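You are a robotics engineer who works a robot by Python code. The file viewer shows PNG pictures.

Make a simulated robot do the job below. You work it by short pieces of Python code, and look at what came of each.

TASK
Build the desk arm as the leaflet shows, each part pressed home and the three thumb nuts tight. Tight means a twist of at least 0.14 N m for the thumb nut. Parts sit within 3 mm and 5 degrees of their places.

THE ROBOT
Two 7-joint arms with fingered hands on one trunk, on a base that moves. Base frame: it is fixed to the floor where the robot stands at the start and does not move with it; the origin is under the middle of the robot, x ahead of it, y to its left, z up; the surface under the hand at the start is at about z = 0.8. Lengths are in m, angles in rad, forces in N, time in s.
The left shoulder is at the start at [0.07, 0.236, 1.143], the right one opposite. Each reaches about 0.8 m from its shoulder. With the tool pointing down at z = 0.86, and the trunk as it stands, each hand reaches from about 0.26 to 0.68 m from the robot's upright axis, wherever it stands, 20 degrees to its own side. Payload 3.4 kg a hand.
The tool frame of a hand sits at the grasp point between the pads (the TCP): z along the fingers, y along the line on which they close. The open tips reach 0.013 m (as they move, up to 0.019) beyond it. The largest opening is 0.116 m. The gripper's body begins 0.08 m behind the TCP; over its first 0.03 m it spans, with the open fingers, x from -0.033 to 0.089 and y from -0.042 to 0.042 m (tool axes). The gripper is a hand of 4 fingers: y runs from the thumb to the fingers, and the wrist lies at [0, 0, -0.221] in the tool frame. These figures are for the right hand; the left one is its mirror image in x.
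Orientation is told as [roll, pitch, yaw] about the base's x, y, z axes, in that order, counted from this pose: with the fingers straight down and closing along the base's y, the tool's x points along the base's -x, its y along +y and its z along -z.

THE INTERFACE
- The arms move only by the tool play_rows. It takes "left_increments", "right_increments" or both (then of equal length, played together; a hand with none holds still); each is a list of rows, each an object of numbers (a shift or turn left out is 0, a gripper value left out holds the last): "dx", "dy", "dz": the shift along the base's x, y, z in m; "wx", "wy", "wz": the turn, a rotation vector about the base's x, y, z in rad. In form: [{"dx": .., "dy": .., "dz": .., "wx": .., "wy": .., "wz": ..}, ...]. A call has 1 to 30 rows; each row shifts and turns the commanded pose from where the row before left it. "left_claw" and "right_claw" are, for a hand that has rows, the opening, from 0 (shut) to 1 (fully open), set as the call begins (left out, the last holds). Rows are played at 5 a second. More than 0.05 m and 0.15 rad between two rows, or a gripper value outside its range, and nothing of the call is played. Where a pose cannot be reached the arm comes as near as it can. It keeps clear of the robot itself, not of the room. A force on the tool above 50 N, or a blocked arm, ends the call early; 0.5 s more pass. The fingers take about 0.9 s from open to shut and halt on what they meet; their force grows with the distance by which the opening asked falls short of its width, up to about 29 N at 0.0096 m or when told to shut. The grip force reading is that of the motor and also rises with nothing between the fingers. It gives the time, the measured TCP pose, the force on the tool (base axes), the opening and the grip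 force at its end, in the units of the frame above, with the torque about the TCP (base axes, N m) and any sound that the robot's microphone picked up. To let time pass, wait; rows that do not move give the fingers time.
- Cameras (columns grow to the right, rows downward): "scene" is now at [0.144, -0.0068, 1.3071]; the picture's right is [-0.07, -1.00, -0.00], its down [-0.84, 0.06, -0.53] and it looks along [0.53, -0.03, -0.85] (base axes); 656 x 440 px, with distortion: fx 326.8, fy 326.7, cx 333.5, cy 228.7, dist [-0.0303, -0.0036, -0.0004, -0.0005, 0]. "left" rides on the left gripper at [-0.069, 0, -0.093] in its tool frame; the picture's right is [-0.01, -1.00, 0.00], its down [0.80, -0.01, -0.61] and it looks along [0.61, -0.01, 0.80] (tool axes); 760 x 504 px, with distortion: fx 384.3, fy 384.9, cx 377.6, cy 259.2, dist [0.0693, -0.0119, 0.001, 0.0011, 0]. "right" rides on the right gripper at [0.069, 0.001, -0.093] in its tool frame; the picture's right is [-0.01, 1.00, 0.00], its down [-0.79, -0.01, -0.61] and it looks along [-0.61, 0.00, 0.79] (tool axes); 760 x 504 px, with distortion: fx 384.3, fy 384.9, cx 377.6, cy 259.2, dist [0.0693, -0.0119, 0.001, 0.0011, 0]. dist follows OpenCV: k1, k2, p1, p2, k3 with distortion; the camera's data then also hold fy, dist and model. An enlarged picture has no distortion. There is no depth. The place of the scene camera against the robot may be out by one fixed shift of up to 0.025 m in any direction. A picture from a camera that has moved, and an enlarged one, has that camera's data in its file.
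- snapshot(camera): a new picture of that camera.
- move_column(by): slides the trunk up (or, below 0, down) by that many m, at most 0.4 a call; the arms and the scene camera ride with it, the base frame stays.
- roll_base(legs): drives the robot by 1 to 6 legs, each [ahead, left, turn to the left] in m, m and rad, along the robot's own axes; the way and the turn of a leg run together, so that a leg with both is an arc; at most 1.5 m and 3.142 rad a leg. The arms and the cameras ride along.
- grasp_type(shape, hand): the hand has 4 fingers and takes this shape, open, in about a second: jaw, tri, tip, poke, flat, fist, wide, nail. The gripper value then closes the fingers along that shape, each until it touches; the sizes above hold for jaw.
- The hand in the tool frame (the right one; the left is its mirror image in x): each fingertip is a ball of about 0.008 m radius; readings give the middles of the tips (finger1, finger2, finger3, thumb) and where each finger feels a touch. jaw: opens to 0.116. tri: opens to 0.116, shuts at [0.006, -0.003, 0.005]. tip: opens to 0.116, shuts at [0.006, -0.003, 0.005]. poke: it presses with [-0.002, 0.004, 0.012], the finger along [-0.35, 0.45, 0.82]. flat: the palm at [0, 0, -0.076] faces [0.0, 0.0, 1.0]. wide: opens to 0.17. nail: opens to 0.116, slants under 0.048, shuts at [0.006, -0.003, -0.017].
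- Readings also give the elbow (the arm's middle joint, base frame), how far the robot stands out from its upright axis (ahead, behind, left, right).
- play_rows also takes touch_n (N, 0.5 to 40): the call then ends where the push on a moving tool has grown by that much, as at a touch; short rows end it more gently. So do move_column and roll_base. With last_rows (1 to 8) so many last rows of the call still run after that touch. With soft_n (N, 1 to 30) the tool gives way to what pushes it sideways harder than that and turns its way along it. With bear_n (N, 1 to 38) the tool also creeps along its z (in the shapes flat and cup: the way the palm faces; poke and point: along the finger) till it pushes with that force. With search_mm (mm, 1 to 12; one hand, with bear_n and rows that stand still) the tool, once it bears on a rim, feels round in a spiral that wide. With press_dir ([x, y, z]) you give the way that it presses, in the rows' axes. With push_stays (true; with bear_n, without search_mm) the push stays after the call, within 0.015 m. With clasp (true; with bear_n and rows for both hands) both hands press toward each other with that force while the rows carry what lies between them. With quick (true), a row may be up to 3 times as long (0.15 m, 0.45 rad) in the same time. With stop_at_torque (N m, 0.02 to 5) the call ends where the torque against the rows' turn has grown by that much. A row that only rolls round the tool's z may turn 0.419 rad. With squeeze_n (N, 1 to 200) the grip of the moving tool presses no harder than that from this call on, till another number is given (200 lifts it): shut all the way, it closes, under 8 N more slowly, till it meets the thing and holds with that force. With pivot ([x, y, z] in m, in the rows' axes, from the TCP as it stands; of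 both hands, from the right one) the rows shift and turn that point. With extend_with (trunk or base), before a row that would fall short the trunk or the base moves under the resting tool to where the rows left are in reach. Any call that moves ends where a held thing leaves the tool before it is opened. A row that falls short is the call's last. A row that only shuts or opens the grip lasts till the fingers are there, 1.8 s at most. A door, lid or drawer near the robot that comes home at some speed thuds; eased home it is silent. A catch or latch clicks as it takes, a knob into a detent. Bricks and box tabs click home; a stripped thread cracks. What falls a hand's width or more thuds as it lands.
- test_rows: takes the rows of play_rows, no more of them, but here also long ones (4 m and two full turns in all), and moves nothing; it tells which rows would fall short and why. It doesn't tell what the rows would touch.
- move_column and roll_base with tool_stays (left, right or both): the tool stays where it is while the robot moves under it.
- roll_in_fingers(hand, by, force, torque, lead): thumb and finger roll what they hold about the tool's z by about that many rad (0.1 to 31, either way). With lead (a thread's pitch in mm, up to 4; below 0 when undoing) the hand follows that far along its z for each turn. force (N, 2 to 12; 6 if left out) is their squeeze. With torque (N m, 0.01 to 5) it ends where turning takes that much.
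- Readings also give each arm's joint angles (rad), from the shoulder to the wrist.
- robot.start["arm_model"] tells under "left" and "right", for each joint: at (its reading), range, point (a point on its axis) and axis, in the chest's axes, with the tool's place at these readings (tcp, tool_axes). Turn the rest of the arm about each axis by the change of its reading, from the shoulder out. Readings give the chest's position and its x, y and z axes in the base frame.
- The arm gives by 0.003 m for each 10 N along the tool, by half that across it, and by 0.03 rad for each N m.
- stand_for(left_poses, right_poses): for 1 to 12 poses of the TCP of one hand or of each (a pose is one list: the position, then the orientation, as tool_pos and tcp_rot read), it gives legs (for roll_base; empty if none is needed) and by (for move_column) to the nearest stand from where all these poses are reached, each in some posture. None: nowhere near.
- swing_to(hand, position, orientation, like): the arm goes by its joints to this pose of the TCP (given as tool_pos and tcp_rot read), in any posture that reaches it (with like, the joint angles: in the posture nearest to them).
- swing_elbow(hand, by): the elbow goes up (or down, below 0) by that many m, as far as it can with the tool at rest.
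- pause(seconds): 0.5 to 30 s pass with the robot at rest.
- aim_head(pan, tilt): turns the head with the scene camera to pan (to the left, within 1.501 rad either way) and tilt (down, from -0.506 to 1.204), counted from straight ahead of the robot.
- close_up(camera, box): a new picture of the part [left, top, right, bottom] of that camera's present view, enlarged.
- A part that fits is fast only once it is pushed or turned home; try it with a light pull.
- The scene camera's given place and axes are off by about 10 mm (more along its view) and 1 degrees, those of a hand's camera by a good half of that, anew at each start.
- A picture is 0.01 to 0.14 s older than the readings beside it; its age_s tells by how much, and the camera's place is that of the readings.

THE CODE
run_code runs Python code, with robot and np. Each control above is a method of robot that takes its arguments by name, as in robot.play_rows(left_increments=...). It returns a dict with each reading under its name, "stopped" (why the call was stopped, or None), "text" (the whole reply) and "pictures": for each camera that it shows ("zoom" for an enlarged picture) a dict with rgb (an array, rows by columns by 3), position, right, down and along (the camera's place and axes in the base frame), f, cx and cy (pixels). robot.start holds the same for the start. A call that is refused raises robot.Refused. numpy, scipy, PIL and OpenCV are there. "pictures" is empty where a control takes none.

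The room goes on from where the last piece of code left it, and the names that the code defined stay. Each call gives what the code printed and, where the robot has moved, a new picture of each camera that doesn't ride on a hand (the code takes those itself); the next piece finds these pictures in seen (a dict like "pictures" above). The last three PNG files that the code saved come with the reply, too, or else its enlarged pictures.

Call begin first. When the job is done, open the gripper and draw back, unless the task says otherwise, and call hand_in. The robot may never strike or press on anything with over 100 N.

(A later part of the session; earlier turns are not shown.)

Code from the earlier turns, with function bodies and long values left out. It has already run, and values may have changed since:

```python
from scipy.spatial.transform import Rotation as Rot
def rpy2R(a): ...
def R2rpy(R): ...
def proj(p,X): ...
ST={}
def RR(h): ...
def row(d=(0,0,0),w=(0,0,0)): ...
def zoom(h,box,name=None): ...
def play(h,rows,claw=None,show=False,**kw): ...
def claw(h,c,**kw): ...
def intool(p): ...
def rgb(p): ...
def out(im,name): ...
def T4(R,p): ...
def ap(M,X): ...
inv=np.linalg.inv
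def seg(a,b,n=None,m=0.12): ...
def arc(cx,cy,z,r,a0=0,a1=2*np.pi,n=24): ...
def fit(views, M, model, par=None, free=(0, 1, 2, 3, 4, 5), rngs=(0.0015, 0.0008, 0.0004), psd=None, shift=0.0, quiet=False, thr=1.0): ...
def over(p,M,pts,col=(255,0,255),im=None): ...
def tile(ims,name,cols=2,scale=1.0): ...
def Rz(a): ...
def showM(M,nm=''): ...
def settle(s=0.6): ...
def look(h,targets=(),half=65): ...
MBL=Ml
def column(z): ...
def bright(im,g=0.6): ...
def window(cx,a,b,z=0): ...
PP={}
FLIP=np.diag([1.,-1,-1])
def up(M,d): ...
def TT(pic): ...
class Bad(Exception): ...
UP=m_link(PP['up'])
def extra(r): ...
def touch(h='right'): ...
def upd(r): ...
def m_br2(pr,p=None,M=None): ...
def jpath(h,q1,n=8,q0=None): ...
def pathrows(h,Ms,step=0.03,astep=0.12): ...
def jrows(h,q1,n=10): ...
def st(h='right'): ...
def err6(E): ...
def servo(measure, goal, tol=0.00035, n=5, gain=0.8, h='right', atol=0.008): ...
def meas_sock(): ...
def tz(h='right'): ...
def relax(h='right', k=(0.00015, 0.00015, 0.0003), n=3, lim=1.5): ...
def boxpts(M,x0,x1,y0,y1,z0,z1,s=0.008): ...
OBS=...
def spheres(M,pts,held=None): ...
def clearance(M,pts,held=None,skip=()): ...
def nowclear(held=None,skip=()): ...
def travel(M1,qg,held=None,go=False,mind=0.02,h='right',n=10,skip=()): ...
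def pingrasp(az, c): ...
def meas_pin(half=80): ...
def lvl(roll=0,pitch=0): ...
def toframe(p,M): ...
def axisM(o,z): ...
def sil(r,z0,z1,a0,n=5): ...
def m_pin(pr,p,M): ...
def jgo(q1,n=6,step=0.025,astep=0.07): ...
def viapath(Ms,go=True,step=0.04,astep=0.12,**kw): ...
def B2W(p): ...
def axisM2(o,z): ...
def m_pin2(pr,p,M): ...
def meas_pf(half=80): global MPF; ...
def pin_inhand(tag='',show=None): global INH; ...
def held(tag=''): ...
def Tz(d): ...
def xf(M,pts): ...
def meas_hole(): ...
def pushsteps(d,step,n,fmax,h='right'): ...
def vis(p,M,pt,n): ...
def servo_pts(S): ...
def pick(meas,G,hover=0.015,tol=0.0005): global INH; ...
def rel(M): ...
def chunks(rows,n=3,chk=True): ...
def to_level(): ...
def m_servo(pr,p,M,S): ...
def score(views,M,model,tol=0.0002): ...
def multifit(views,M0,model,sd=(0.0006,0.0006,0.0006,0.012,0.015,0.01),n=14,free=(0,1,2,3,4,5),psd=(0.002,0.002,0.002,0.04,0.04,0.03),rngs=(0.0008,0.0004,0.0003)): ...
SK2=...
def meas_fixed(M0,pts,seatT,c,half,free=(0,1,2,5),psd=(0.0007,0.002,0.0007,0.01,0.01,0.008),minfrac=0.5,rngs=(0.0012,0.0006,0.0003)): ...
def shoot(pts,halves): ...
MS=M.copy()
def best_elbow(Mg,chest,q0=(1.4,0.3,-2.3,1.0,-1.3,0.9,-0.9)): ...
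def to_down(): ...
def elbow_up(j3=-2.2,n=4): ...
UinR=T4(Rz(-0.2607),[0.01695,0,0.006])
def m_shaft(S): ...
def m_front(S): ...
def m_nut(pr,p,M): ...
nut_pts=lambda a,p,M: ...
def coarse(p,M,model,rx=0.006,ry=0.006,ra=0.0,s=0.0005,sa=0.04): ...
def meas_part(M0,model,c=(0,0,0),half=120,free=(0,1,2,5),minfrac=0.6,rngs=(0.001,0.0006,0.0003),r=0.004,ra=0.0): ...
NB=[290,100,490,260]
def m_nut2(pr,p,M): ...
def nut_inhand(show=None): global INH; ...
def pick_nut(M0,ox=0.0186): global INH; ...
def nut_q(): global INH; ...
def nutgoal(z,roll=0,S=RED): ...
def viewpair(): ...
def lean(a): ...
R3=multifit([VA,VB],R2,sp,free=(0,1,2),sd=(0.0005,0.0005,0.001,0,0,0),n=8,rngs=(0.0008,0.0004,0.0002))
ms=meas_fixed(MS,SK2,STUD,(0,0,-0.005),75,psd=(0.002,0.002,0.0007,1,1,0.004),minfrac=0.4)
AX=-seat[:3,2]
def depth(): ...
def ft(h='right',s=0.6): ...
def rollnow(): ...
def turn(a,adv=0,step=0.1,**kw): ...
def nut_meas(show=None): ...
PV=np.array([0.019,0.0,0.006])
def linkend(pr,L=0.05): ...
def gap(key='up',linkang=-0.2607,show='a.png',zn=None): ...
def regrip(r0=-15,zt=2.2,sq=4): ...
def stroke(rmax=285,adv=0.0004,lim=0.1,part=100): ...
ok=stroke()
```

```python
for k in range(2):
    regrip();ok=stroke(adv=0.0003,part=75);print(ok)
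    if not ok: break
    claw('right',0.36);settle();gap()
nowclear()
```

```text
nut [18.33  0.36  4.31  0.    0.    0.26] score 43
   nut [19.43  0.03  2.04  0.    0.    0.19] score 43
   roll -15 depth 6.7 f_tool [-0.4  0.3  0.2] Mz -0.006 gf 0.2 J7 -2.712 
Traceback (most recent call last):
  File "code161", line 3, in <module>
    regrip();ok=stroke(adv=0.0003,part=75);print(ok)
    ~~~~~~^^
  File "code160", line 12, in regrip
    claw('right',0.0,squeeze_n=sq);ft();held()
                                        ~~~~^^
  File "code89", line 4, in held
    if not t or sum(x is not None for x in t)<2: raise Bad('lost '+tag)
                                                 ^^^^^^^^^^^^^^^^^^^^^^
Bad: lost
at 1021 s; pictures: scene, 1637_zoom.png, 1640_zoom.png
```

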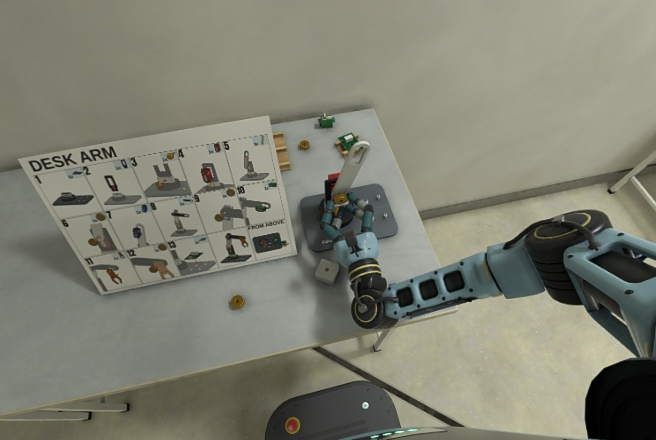

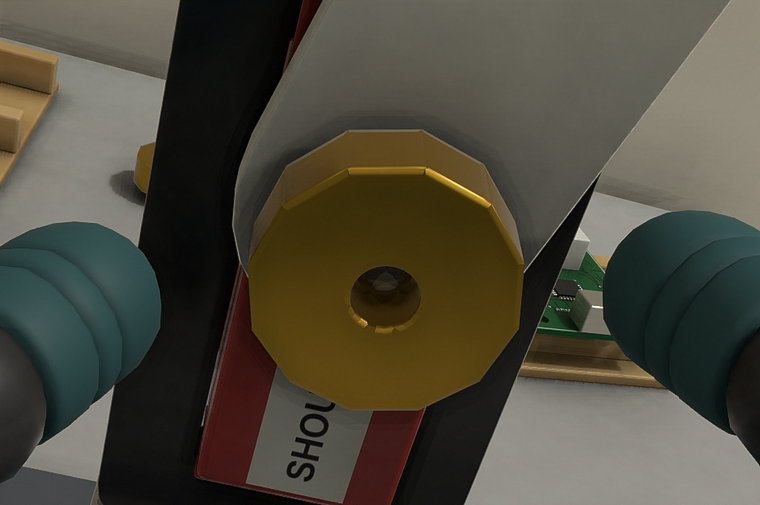

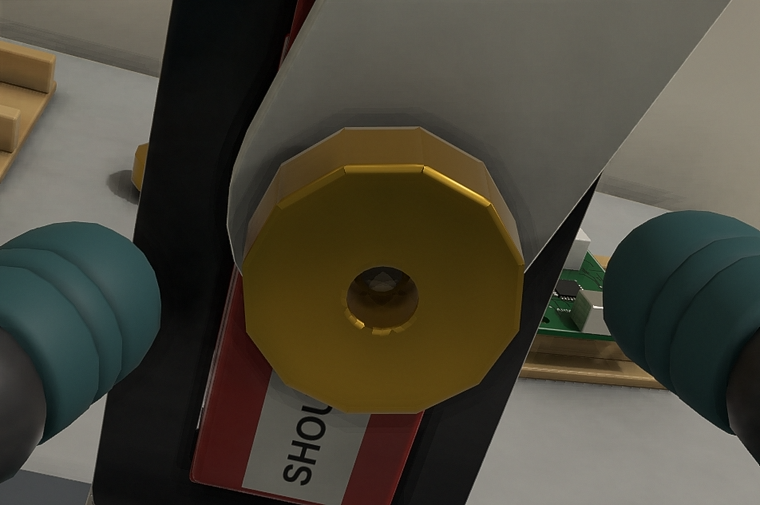

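```python
def waitgrip(n=4):
    for i in range(n):
        settle(0.5);t=ST.get('right_touch')
        if t and sum(x is not None for x in t)>=2 and ST['right_grip_force']>1.8: return
    st();raise Bad('no grip')
def regrip(r0=-15,zt=2.2,sq=4):
    claw('right',0.36);play('right',[row(-AX*0.002)])
    a=np.radians(r0-rollnow())
    for k in range(2): turn(a/2,step=0.14)
    for i in range(3):
        settle(0.5);M,e=nut_meas();d=np.array([e[0]-19.0,e[1],e[2]-zt])/1000;da=np.radians((e[5]+15)%30-15)
        if np.abs(d).max()<0.0005 and abs(da)<0.05: break
        if np.abs(d).max()>0.006: raise Bad('nut off')
        play('right',[row(RR('right')@d*0.9)])
        if abs(da)>=0.05: turn(da)
    claw('right',0.0,squeeze_n=sq);waitgrip();ft()
waitgrip();ft()
ok=stroke(adv=0.0003,part=75);print(ok)
if ok:
    claw('right',0.36);settle();gap()
    regrip();ok=stroke(adv=0.0003,part=50);print(ok)
    if ok: claw('right',0.36);settle();gap()
```

```text
roll -15 depth 6.8 f_tool [-0.1  0.7  0.4] Mz 0.008 gf 4.2 J7 -2.712 
   roll 60 depth 5.9 f_tool [ 0.5 -0.9  0.4] Mz 0.007 gf 3.1 J7 -1.518 
   nut [18.57 -0.8   2.21  0.    0.    3.61] score 35
   roll 135 depth 6.8 f_tool [-1.  -0.5 -0.1] Mz -0.010 gf 3.5 J7 -0.318 
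   nut [18.11 -0.67  2.02  0.    0.    1.6 ] score 32
   roll 210 depth 6.0 f_tool [-0.4 -0.   0.4] Mz -0.012 gf 2.7 J7 0.965 
   nut [17.92 -0.31  2.85  0.    0.    1.04] score 29
   roll 285 depth 6.2 f_tool [ 1.   2.2 -1. ] Mz 0.017 gf 3.6 J7 2.332 
   nut [18.16  0.79  2.02  0.    0.    0.42] score 34
True
   nut [19.76  0.59  1.42  0.    0.   -0.3 ] score 38
[(np.float64(19.7), np.float64(1.0), np.float64(0.0)), (np.float64(19.6), np.float64(1.25), np.float64(0.0)), (np.float64(19.0), np.float64(7.75), np.float64(-0.015)), (np.float64(17.7), np.float64(1.75), np.float64(-0.015)), (np.float64(17.3), np.float64(2.0), np.float64(-0.015))]
   nut [19.03 -0.48  3.27  0.    0.   -1.25] score 48
   nut [19.04 -0.46  3.29  0.    0.   -1.25] score 48
   nut [19.07  0.29  1.83  0.    0.   -1.48] score 48
   roll -15 depth 7.5 f_tool [-0.1 -0.4  0.2] Mz 0.008 gf 4.3 J7 -2.709 
   roll 35 depth 5.7 f_tool [ 0.5 -0.3  0.7] Mz -0.023 gf 4.0 J7 -1.911 
   nut [20.4   1.39  1.94  0.    0.   14.45] score 35
   roll 85 depth 7.9 f_tool [ 0.1 -2.8 -0.5] Mz -0.024 gf 3.6 J7 -1.126 
   nut [ 21.17   0.48   1.8    0.     0.   -20.91] score 32
   roll 135 depth 6.1 f_tool [-2.  -2.1  0.4] Mz -0.041 gf 3.4 J7 -0.318 
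   nut [20.72  0.17  1.74  0.    0.    7.89] score 30
   roll 185 depth 7.6 f_tool [-3.7 -1.4 -1.4] Mz -0.034 gf 4.4 J7 0.531 
   nut [19.4   0.38  1.04  0.    0.    7.27] score 30
   roll 235 depth 7.8 f_tool [-2.   0.7 -0.5] Mz -0.034 gf 4.3 J7 1.431 
   nut [19.12  1.41  1.51  0.    0.    5.07] score 33
   roll 285 depth 9.7 f_tool [-0.6 -0.7  0.5] Mz -0.005 gf 3.6 J7 2.342 
   nut [19.32  0.88  1.66  0.    0.    4.48] score 34
True
   nut [19.38  1.22  2.08  0.    0.    4.29] score 38
[(np.float64(20.9), np.float64(0.5), np.float64(0.0)), (np.float64(20.2), np.float64(7.0), np.float64(-0.015)), (np.float64(20.2), np.float64(0.25), np.float64(0.0)), (np.float64(19.3), np.float64(7.25), np.float64(-0.015)), (np.float64(17.8), np.float64(6.75), np.float64(-0.015))]
at 1080 s; pictures: scene, b.png, a.png
```

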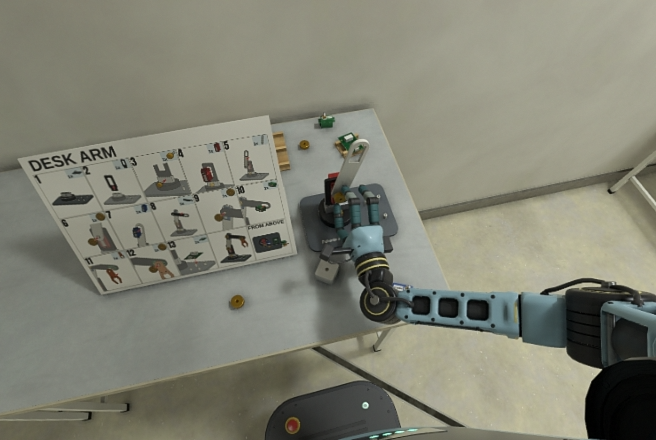

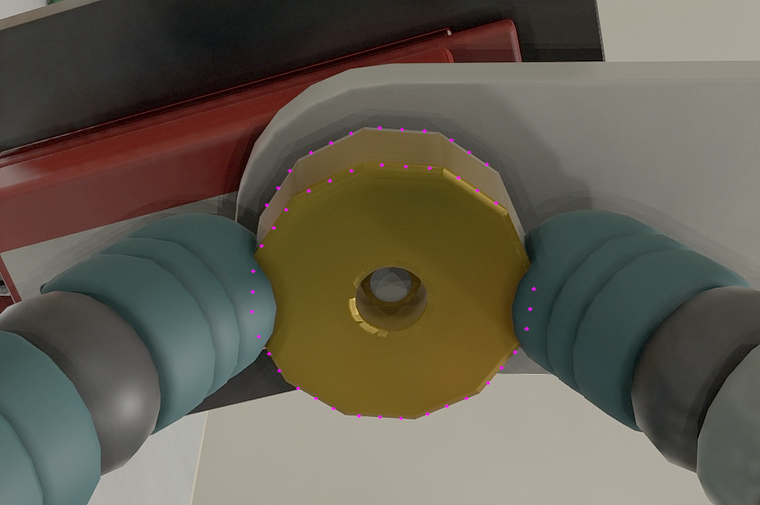

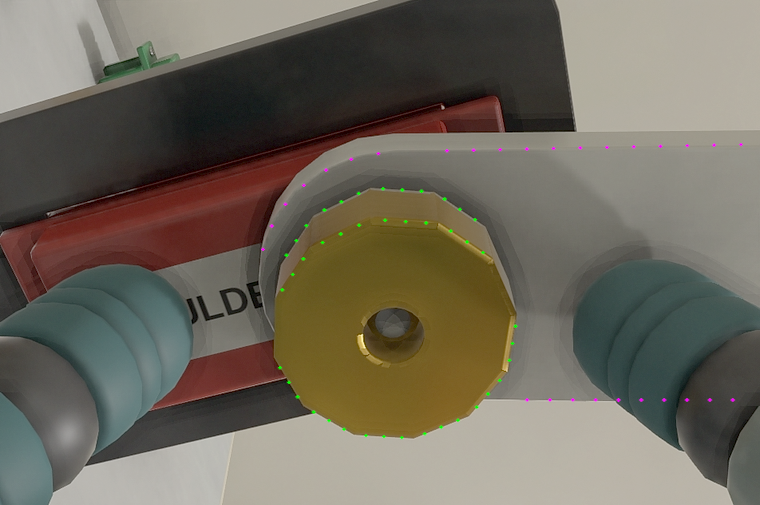

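```python
def mz(n=4,h='right'):
    fs=[];ms_=[]
    for i in range(n):
        r=settle(0.5);R=RR(h);f=R.T@np.array(ST[h+'_wrist_force']);fs.append(R.T@np.array(ST[h+'_mean force']));ms_.append(R.T@np.array(ST[h+'_moment']))
        if extra(r): print('  >',extra(r))
    f=np.mean(fs,0);m=np.mean(ms_,0);mp=m-np.cross(PV,f)
    print('   roll %.1f'%rollnow(),'f',f.round(1),'M',m.round(3),'Mz %.3f'%mp[2],'gf',ST[h+'_grip_force'],'w',ST[h+'_gripper_width']);return f,mp
regrip(sq=10,zt=2.0);f0,m0=mz();nut_meas()
for k in range(11):
    r=turn(np.radians(25),step=0.06,stop_at_torque=0.15);f,m=mz(2);M,e=nut_meas('a.png')
    if r['stopped'] or m[2]<-0.08 or np.abs(f).max()>5: break
```

```text
nut [19.33  0.09  3.96  0.    0.    4.4 ] score 42
   nut [19.86 -0.97  2.77  0.    0.   -0.29] score 47
   nut [19.19 -0.05  2.79  0.    0.   -0.23] score 42
   roll -10 depth 9.6 f_tool [-0.2 -0.3  0.2] Mz -0.005 gf 9.7 J7 -2.646 
   roll -10.4 f [-0.1 -0.3  0.2] M [ 0.019 -0.005 -0.014] Mz -0.009 gf 9.8 w 0.0133
   nut [18.08  1.31  1.05  0.    0.   -0.54] score 37
   roll 14.5 f [ 1.3  0.2 -0.6] M [-0.005  0.02  -0.026] Mz -0.030 gf 10.5 w 0.0131
   nut [18.49  1.03  0.92  0.    0.   22.12] score 37
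   roll 39.6 f [0.4 0.4 0.3] M [ 0.014 -0.006 -0.01 ] Mz -0.018 gf 10.8 w 0.013
   nut [18.52  0.97  1.08  0.    0.   -9.46] score 38
   roll 65.0 f [ 2.2 -1.6 -0.2] M [ 0.055 -0.008 -0.053] Mz -0.023 gf 10.1 w 0.0127
   nut [ 19.12   0.6    1.05   0.     0.   -10.91] score 34
   roll 89.8 f [ 0.9 -1.1 -0.2] M [ 0.03   0.019 -0.143] Mz -0.122 gf 10.6 w 0.0128
   nut [20.02  0.06  1.06  0.    0.   10.06] score 35
at 1110 s; pictures: scene, a.png
```

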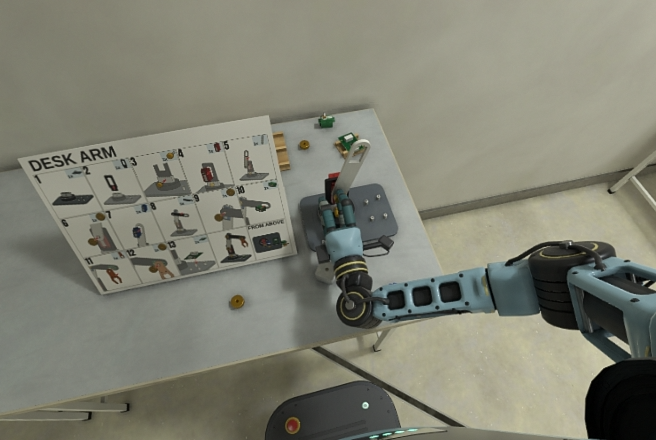

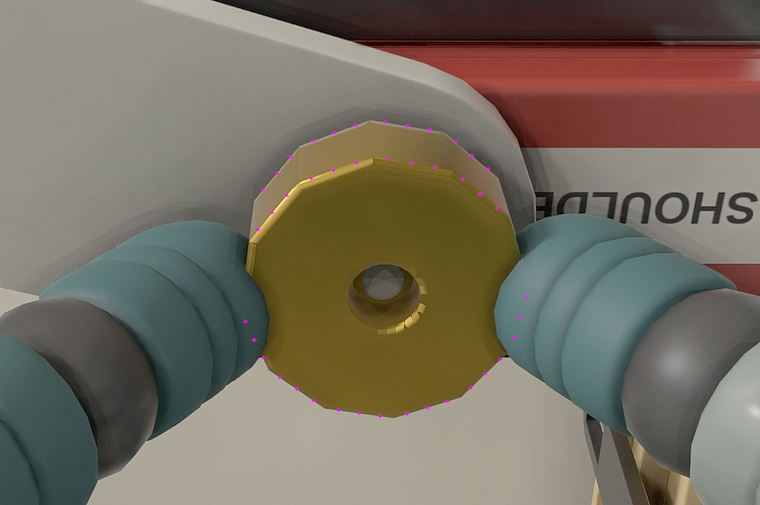

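```python
for k in range(10):
    r=turn(np.radians(4),step=0.035);f,m=mz(4);M,e=nut_meas('a.png')
    if r['stopped'] or m[2]<-0.195 or np.abs(f).max()>6: break
```

```text
roll 93.5 f [ 0.8 -1.8 -0.2] M [ 0.051  0.009 -0.149] Mz -0.115 gf 10.5 w 0.0124
   nut [20.96 -0.18  1.23  0.    0.    7.99] score 33
   roll 97.6 f [ 0.8 -1.7 -0.4] M [ 0.04   0.009 -0.175] Mz -0.143 gf 10.5 w 0.0124
   nut [21.23 -0.2   1.19  0.    0.    6.25] score 34
   roll 101.6 f [ 0.2 -3.8 -1.2] M [ 0.045  0.024 -0.205] Mz -0.133 gf 9.8 w 0.0125
   nut [21.42 -0.86  1.21  0.    0.    3.01] score 33
   roll 105.5 f [ 0.4 -2.8 -0.9] M [ 0.03   0.025 -0.214] Mz -0.160 gf 9.9 w 0.0124
   nut [21.58 -0.92  1.27  0.    0.    0.79] score 33
   roll 109.5 f [-2.  -3.  -1.2] M [ 0.016  0.002 -0.096] Mz -0.039 gf 10.7 w 0.0124
   nut [23.79 -1.09  0.93  0.    0.   -2.48] score 31
   roll 113.8 f [-3.5 -4.1 -1.4] M [ 0.051  0.015 -0.143] Mz -0.064 gf 10.1 w 0.0121
   nut [22.24 -1.63  0.61  0.    0.    2.15] score 10
   roll 117.7 f [-3.8 -4.3 -1.5] M [ 0.056 -0.007 -0.146] Mz -0.065 gf 9.5 w 0.0115
   nut [ 23.02  -1.5    0.92   0.     0.   -14.41] score 11
   roll 121.5 f [-5.1 -5.9 -2.1] M [ 0.041  0.032 -0.22 ] Mz -0.107 gf 9.7 w 0.013
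   nut [ 23.87  -0.87  -1.27   0.     0.   -12.48] score 12
   roll 125.3 f [-5.8 -5.3 -1.3] M [ 0.037  0.003 -0.21 ] Mz -0.109 gf 10.4 w 0.0134
   nut [ 24.07  -2.32   0.06   0.     0.   -11.75] score 10
   roll 129.5 f [-8.3 -5.8 -0.8] M [ 0.053 -0.025 -0.262] Mz -0.152 gf 9.9 w 0.0134
   nut [23.43 -2.72  1.28  0.    0.   -7.98] score 8
at 1141 s; pictures: scene, a.png
```

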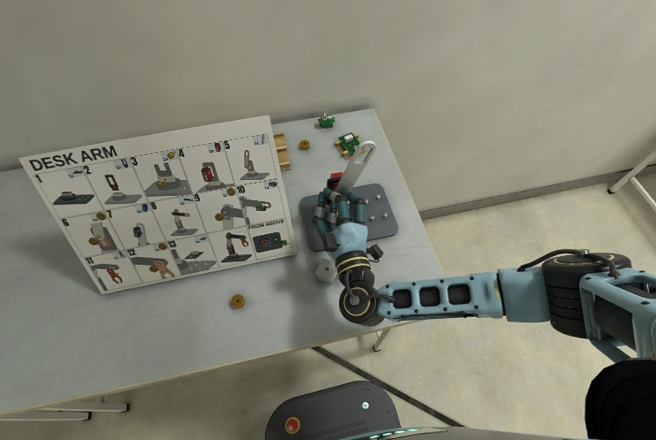

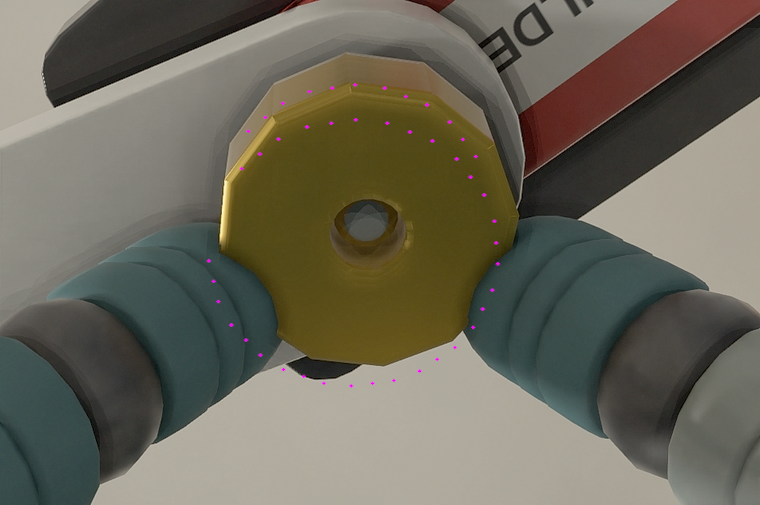

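```python
claw('right',0.4);ft();play('right',[row(-AX*0.004)]*3)
a=np.radians(0-rollnow());turn(a,step=0.12);play('right',[row(-AX*0.01)]*2);st()
b,seat=ms();showM(ms.last,'socket');showM(MS,'old');ms.show('a.png');out(bright(rgb(b)),'b.png')
```

```text
roll 129 depth 10.2 f_tool [-0.1 -0.3  0.1] Mz -0.016 gf 0.1 J7 -0.44 
right t 1150.5 pos [ 0.3889 -0.0926  0.8985] rel.level [-0.006   0.0032  0.0048] F [0.8 0.4 0.3] M [-0.01, -0.02, 0.02] w 0.047 gf 0.1 
   good 50 of 56
socket [ 0.4589 -0.0899  0.8528] euler [0.     0.     0.0594]
old [ 0.4585 -0.0896  0.8531] euler [0.     0.     0.0644]
at 1151 s; pictures: scene, a.png, b.png
```

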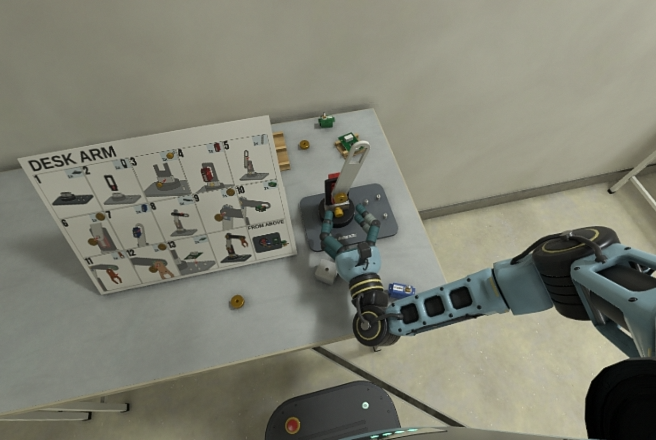

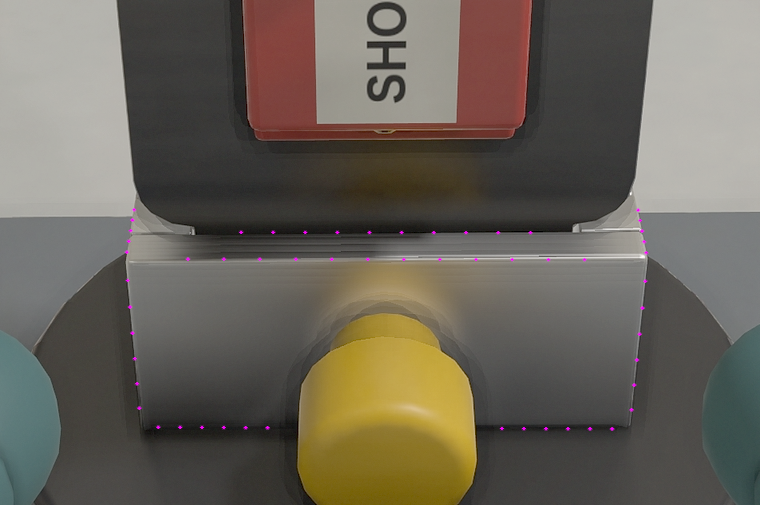

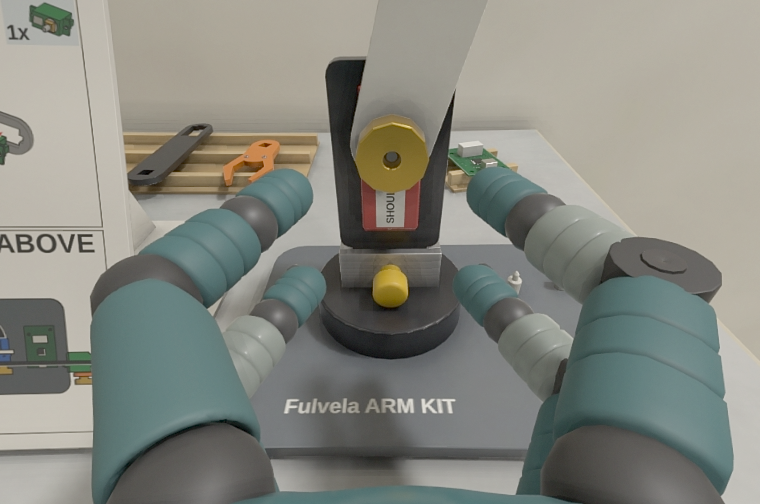

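```python
claw('right',0.36)
play('right',[row(AX*0.01)]*3,touch_n=4);st()
def align_nut(zt=2.0,xt=18.8,n=4,rot=True):
    for i in range(n):
        settle(0.5);M,e=nut_meas();d=np.array([e[0]-xt,e[1],e[2]-zt])/1000;da=np.radians((e[5]+15)%30-15)
        if np.abs(d[:2]).max()<0.0004 and abs(d[2])<0.0007 and(abs(da)<0.05 or not rot): break
        if np.abs(d).max()>0.007: raise Bad('nut off')
        if i==n-1: break
        play('right',[row(RR('right')@d*0.8)])
        if abs(da)>=0.05 and rot: turn(da)
    return e
e=align_nut()
claw('right',0.0,squeeze_n=20);waitgrip()
def mz2(n=3):
    global PV
    M,e=nut_meas('a.png');pv=PV.copy();PV=np.array([e[0]/1000,e[1]/1000,0.006]);f,m=mz(n);PV=pv
    print('      nut angle in world %.1f'%((rollnow()+e[5])%30));return f,m,e
mz2()
for k in range(6):
    r=turn(np.radians(3.5),step=0.035);f,m,e=mz2()
    if r['stopped'] or m[2]<-0.195 or np.abs(f).max()>7 or abs(e[0]-19)>2.5: break
```

```text
right t 1153.9 pos [ 0.4191 -0.0901  0.8979] rel.level [-0.008   0.0048  0.0049] F [ 0.1  1.  -0.2] M [0.01, 0.01, 0.02] w 0.0428 gf 0.0 
   nut [ 18.26   1.37   1.88   0.     0.   -15.11] score 39
   nut [18.8   0.47  2.79  0.    0.   -0.11] score 42
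   nut [18.67  0.13  1.58  0.    0.   -0.08] score 42
   nut [18.6   0.93  2.02  0.    0.    0.18] score 37
   roll 14.9 f [0.5 0.4 1. ] M [-0.045 -0.017 -0.062] Mz -0.068 gf 20.4 w 0.0145
      nut angle in world 15.1
   nut [18.63  0.73  1.14  0.    0.   -2.77] score 38
   roll 18.3 f [2.7 0.4 0.3] M [ 0.006 -0.004 -0.167] Mz -0.173 gf 20.1 w 0.0143
      nut angle in world 15.5
   nut [18.69  0.67  1.18  0.    0.   -3.65] score 38
   roll 22.0 f [2.7 0.3 0.5] M [-0.026 -0.015 -0.186] Mz -0.189 gf 20.2 w 0.0143
      nut angle in world 18.3
   nut [18.72  0.68  1.03  0.    0.   -4.24] score 38
   roll 25.2 f [ 2.9 -0.1  0.1] M [-0.017  0.008 -0.191] Mz -0.186 gf 19.8 w 0.0143
      nut angle in world 20.9
   nut [18.47  0.74  1.14  0.    0.   -5.17] score 38
   roll 28.7 f [1.8 1.  0.3] M [-0.022  0.005 -0.21 ] Mz -0.228 gf 19.3 w 0.0143
      nut angle in world 23.6
at 1171 s; pictures: scene, a.png
```

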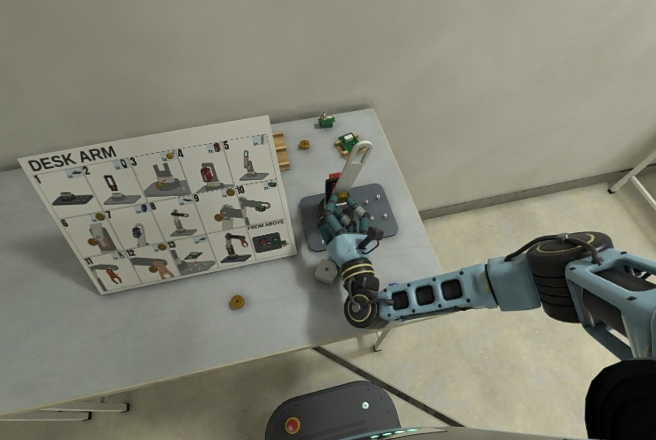

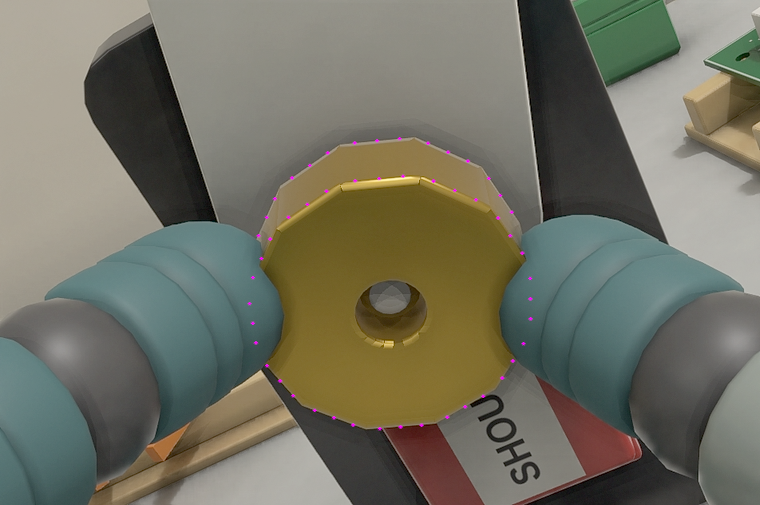

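```python
claw('right',0.4);ft();play('right',[row(-AX*0.004)]*3)
turn(np.radians(0-rollnow()),step=0.12);play('right',[row(-AX*0.01)]*2);st()
ms=meas_fixed(MS,SK2,R3,(0,0,-0.005),75,psd=(0.002,0.002,0.0007,1,1,0.004),minfrac=0.4)
b,seat=ms();showM(ms.last,'socket');MS=ms.last.copy();MRED=seat.copy();MUP=MRED@UinR
W=ap(MUP,[0.11487,0,0]);print('window',W)
column(1.36)
Mt=T4(lvl(0.26),W+AX*-0.06+np.array([0,0,-0.015]));viapath([Mt],step=0.025)
claw('right',0.8)
b,zs=look('right',[W],130);out(bright(over(zs[0],MUP,UP)),'a.png');out(bright(rgb(b)),'b.png')
```

```text
roll 29 depth 8.8 f_tool [0.1 0.  0.1] Mz -0.019 gf 0.1 J7 -2.016 
right t 1176.4 pos [ 0.3871 -0.0929  0.8983] rel.level [-0.005   0.0059  0.0066] F [-0.1  0.1 -0.8] M [0.0, 0.0, 0.02] w 0.0454 gf 0.1 
   good 50 of 56
socket [ 0.458  -0.0894  0.8534] euler [0.     0.     0.0662]
window [ 0.4347 -0.121   1.0282]
column [-0.0909, -0.0085, 1.3575] None 
right t 1179.5 pos [ 0.3749 -0.1257  1.0122] rel.level [-0.007  -0.006   0.2587] F [-0.4 -0.1 -0.1] M [0.01, 0.03, -0.02] w 0.0454 gf 0.0 
   q [ 0.675  0.752 -1.836  1.859 -1.049 -1.494 -2.37 ] clear {'up': 0.045}
at 1181 s; pictures: scene, a.png, b.png
```

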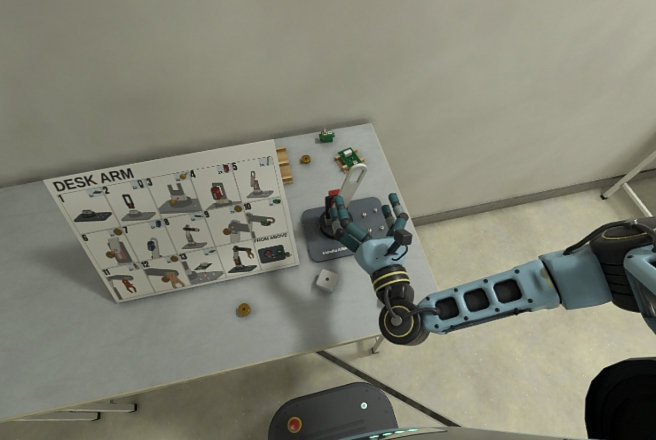

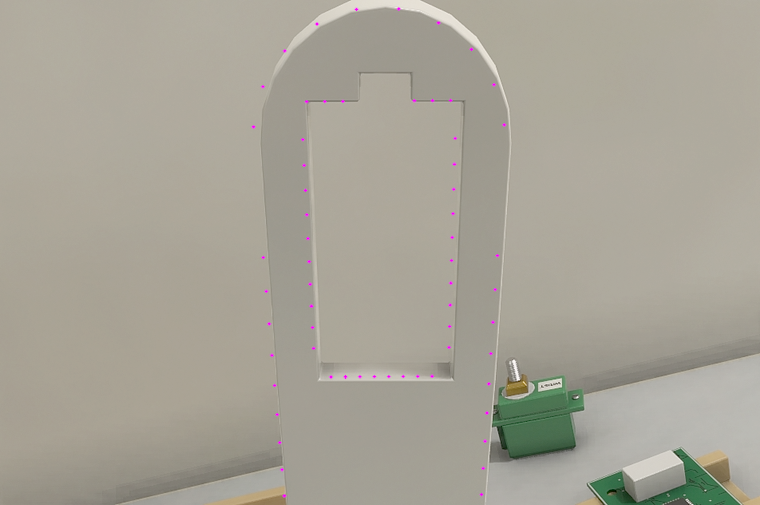

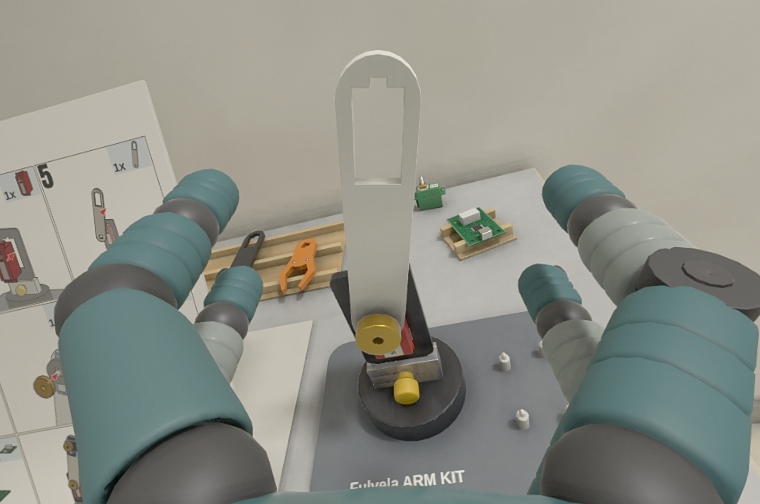

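```python
V=[zs[0]]
for d in([0,0.03,0.0],[0,-0.06,-0.02]):
    play('right',[row(np.array(d)/3)]*3);b,zs=look('right',[W],130);V.append(zs[0])
def m_top(pr,p=None,M=None,L=0.11487,lo=0.07):
    a,b,nb,na,r1,e,r0=pr
    o=[window(L,a,b),seg((L+a,nb,0),(L+na,nb,0),4),seg((L+a,-nb,0),(L+na,-nb,0),4),seg((L+na,-nb,0),(L+na,nb,0),5),arc(e,0,0,r1-0.0002,-1.4,1.4,14)]
    o+=[seg((lo,g*r0,-0.0003),(e,g*r1,-0.0003),20) for g in(1,-1)]
    return np.vstack(o)
M1=multifit(V[:1],MUP,UP[:34],free=(0,1,2,5),sd=(0.001,0.001,0.002,0,0,0.005),n=6,rngs=(0.0012,0.0006,0.0003))
Mu,PT=fit(V,M1,m_top,par=[0.0203,0.0104,0.0035,0.0238,0.0171,0.1294,0.0165],free=(0,1,2,5),rngs=(0.0012,0.0008,0.0004,0.0003),psd=[0.002,0.002,0.003,1,1,0.02],shift=0.0006)
print(err6(inv(MUP)@Mu),ap(Mu,[0.11487,0,0]))
tile([bright(over(v,Mi,m_top(PT))) for v,Mi in zip(V,fit.Ms)],'a.png',2)
```

```text
score 33.0 [ 0.48  0.09  2.3  -0.    0.   -0.4 ]
   score 33.0 [ 0.47  0.07  2.28 -0.   -0.   -0.39]
   score 33.0 [ 0.48  0.09  2.29 -0.   -0.   -0.4 ]
fit n 295 of 303 med mm 0.028 d [-0.0005  0.0004 -0.     -0.0003] par mm [ 20.4338  10.4211   3.3808  23.9156  16.8615 129.8316  16.6854]
[ 0.01  0.47  2.27 -0.    0.   -0.42] [ 0.4325 -0.1215  1.028 ]
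at 1184 s; pictures: scene, a.png
```

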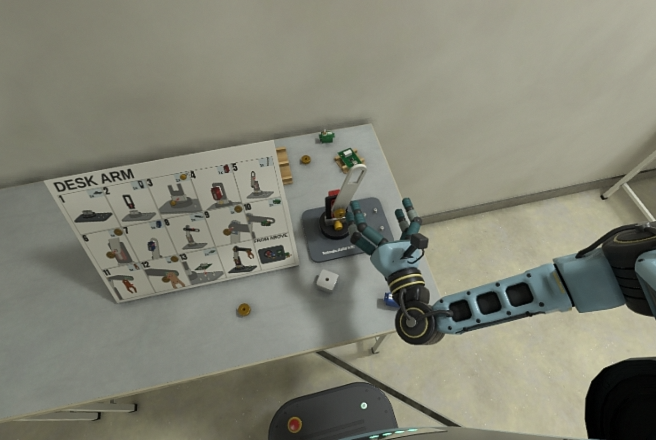

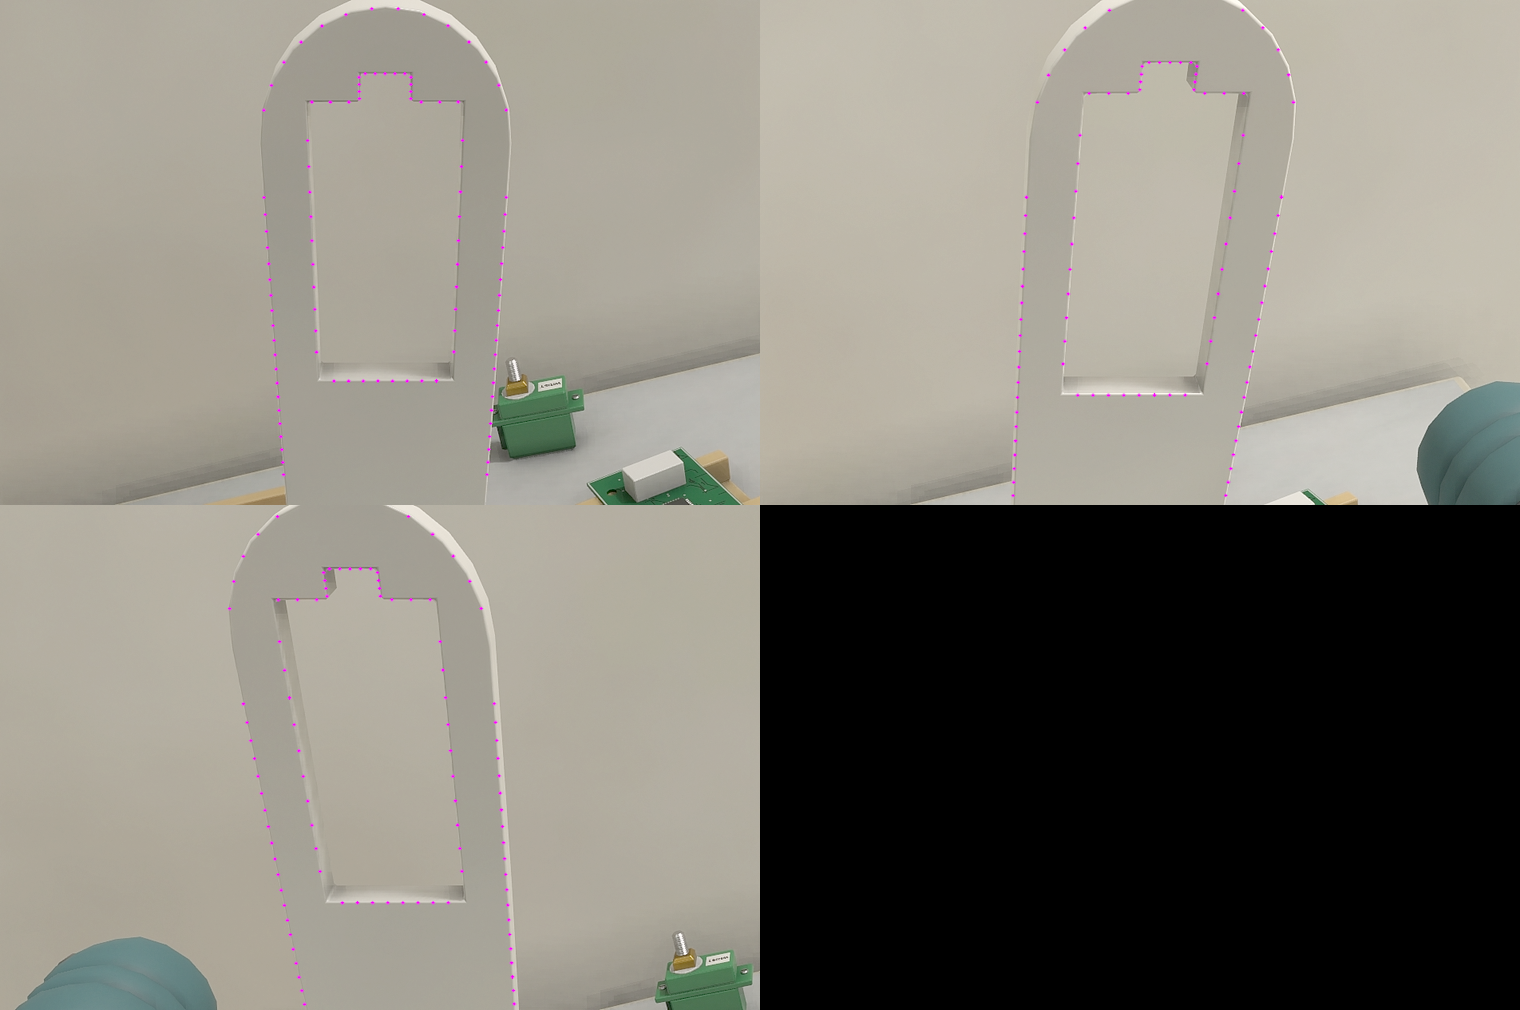

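```python
TOP=m_top(PT)
Mu2,_=fit(V,Mu,lambda a,p,M:TOP,free=(0,1,2,3,4,5),rngs=(0.0006,0.0003),psd=[0.002,0.002,0.003,0.03,0.03,0.02],shift=0.0006)
print(err6(inv(Mu)@Mu2),Mu2[:3,2]);MUP=Mu2.copy()
OBS['up']=boxpts(MUP,-0.016,0.147,-0.017,0.017,-0.0055,0.0)
claw('right',0.4)
viapath([T4(lvl(),[0.36,-0.27,1.06])],step=0.03)
to_down();st()
MBL0=MBL@T4(np.eye(3),[0.0091,0,0]);showM(MBL0)
Mh=up(MBL0@T4(FLIP,[0,0,0]),0.06)
print(R2rpy(Mh[:3,:3]))
viapath([T4(rpy2R([0,0,2.2]),[0.27,-0.2,1.08]),Mh],step=0.035,astep=0.12)
b,zs=look('right',[MBL0[:3,3]+[0,0,-0.01]],120);out(bright(rgb(zs[0])),'a.png')
```

```text
fit n 293 of 303 med mm 0.032 d [-0.      0.      0.     -0.0026 -0.0005 -0.0001] par mm []
[-0.02  0.03  0.03 -0.15 -0.03 -0.01] [-0.9971 -0.0709 -0.0288]
right t 1188.1 pos [ 0.3593 -0.2709  1.0609] rel.level [ 0.002  -0.0007  0.0037] F [-0.3  0.2 -0.4] M [0.0, -0.01, -0.01] w 0.0459 gf 0.1 
   q [ 0.747  1.3   -1.906  2.11  -1.215 -1.328 -2.384] clear {}
right t 1189.5 pos [ 0.4418 -0.3484  1.0778] rel.level [-0.0088 -0.0006 -0.0027] F [-0.7 -0.3 -0.1] M [-0.02, -0.03, 0.01] w 0.046 gf 0.1 
   q [ 0.86   1.393 -1.792  1.906 -1.196 -1.037 -2.173] clear {}
    [ 0.986  1.492 -1.681  2.047 -1.33  -0.466 -1.869]
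    [ 1.098  1.581 -1.552  2.169 -1.482  0.112 -1.541]
    [ 1.176  1.679 -1.41   2.3   -1.646  0.656 -1.206]
    [ 1.227  1.772 -1.237  2.421 -1.791  1.208 -0.848]
right t 1197.8 pos [ 0.3043 -0.277   1.2201] rpy [ 0.007 -0.006 -3.122] F [-0.2 -0.1  0. ] M [0.03, -0.01, 0.01] w 0.046 gf 0.0 
   q [ 1.36   1.323 -1.063  2.169 -1.44   1.857 -0.665] clear {}
right t 1197.8 pos [ 0.3043 -0.277   1.2201] rpy [ 0.007 -0.006 -3.122] F [-0.2 -0.1  0. ] M [0.03, -0.01, 0.01] w 0.046 gf 0.0 
 [ 0.2426 -0.1869  0.8374] euler [ 0.      0.     -1.9411]
[0.     0.     1.2005]
right t 1202.0 pos [ 0.2413 -0.1855  0.8953] rpy [-0.005  0.004  1.201] F [-0.4  0.6  0.7] M [-0.01, 0.0, 0.01] w 0.046 gf 0.0 
   q [ 0.735  0.991 -1.501  2.049 -2.299  1.248  1.611] clear {'blue': 0.027}
at 1203 s; pictures: scene, a.png
```

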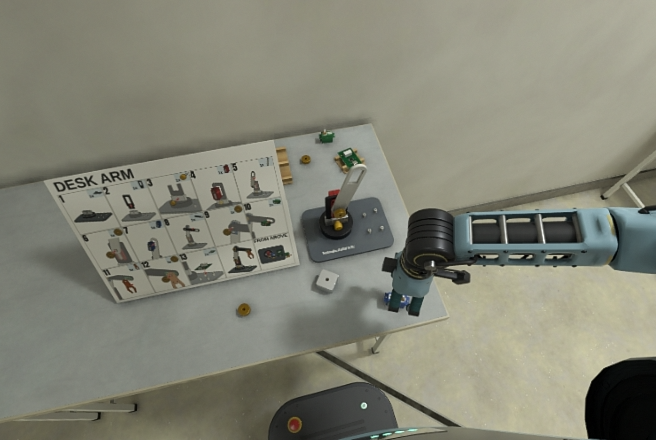

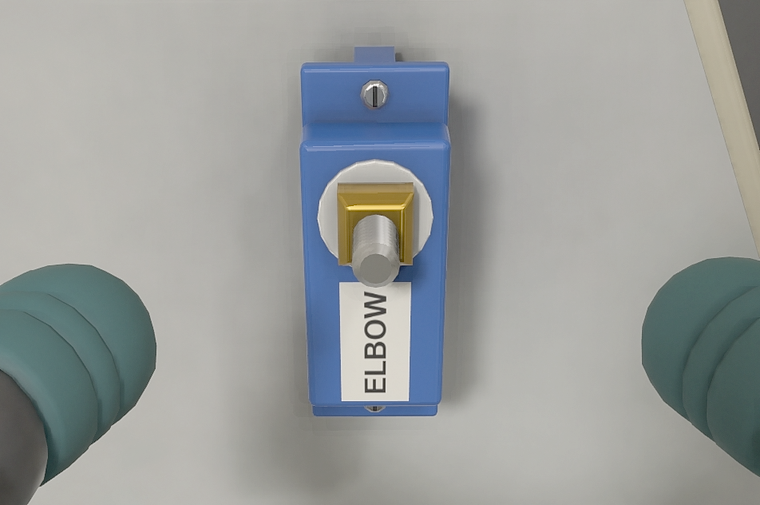

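```python
claw('right',0.9)
def views_around(M0,Mh,offs,half=130):
    V=[]
    for d,rot in offs:
        c=M0[:3,3];Rr=T4(np.eye(3),c)@T4(Rot.from_rotvec(M0[:3,:3]@np.array(rot,float)).as_matrix(),[0,0,0])@T4(np.eye(3),-c)
        viapath([T4(np.eye(3),M0[:3,:3]@np.array(d,float))@Rr@Mh],step=0.025,astep=0.1)
        b,zs=look('right',[c+[0,0,-0.012]],half);V.append(zs[0])
    return V
VB=views_around(MBL0,Mh,[((0,0.05,0),(0,0,0)),((0,-0.05,0),(0,0,0)),((0.045,0,-0.005),(0,0,0)),((0,0,-0.01),(0,0,0))])
BLUE=dict(nom=(0.020,0.010,0.027),lab=(-0.0091,0.0095,0.005),sx=0.010,pr=np.array([0.020,0.0099,0.027,-0.009,0.037]))
def m_sv(S):
    def f(pr,p,M):
        S2=dict(S);S2['lab']=tuple(pr[5:8]);return m_servo(pr,p,M,S2)
    return f
M1=coarse(VB[3],MBL0,servo_pts(BLUE),0.003,0.003,0.04,sa=0.02)
Mb,pr=fit(VB,M1,m_sv(BLUE),par=np.r_[BLUE['pr'],BLUE['lab']],free=(0,1,2,5),rngs=(0.0015,0.001,0.0005,0.0003),psd=[0.002,0.002,0.002,1,1,0.03],shift=0.0006);showM(Mb)
tile([bright(over(v,Mi,m_sv(BLUE)(pr,v,Mi))) for v,Mi in zip(VB,fit.Ms)],'a.png',2)
```

```text
right t 1204.5 pos [ 0.2894 -0.2052  0.8978] rpy [0.004 0.    1.197] F [-0.7 -0.3  0.7] M [-0.02, 0.02, 0.02] w 0.1038 gf 0.0 
   q [ 0.819  0.984 -1.487  1.906 -2.162  1.208  1.461] clear {'blue': 0.03}
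right t 1206.9 pos [ 0.1963 -0.1687  0.8974] rpy [0.002 0.    1.195] F [0.5 0.4 0. ] M [0.01, 0.0, -0.01] w 0.1038 gf 0.1 
   q [ 0.691  0.995 -1.553  2.169 -2.398  1.278  1.745] clear {'blue': 0.03}
right t 1208.6 pos [ 0.2257 -0.2294  0.8938] rpy [-0.002 -0.003  1.206] F [-0.1 -0.2 -0.7] M [0.0, -0.01, 0.0] w 0.1038 gf 0.1 
   q [ 0.705  1.152 -1.517  2.107 -2.295  1.147  1.545] clear {'blue': 0.025, 'table': 0.079}
right t 1210.7 pos [ 0.2441 -0.1858  0.8864] rpy [0.    0.    1.207] F [ 0.5  0.6 -0.5] M [-0.03, 0.0, 0.02] w 0.1038 gf 0.1 
   q [ 0.754  0.979 -1.534  2.011 -2.288  1.213  1.597] clear {'blue': 0.017, 'table': 0.072}
fit n 342 of 350 med mm 0.029 d [ 0.0013 -0.0001  0.0008  0.0008] par mm [19.62    9.9084 25.2943 -9.5981 34.6661 -9.425   9.4582  5.0058]
 [ 0.243  -0.1869  0.8381] euler [ 0.      0.     -1.9403]
at 1211 s; pictures: scene, a.png
```

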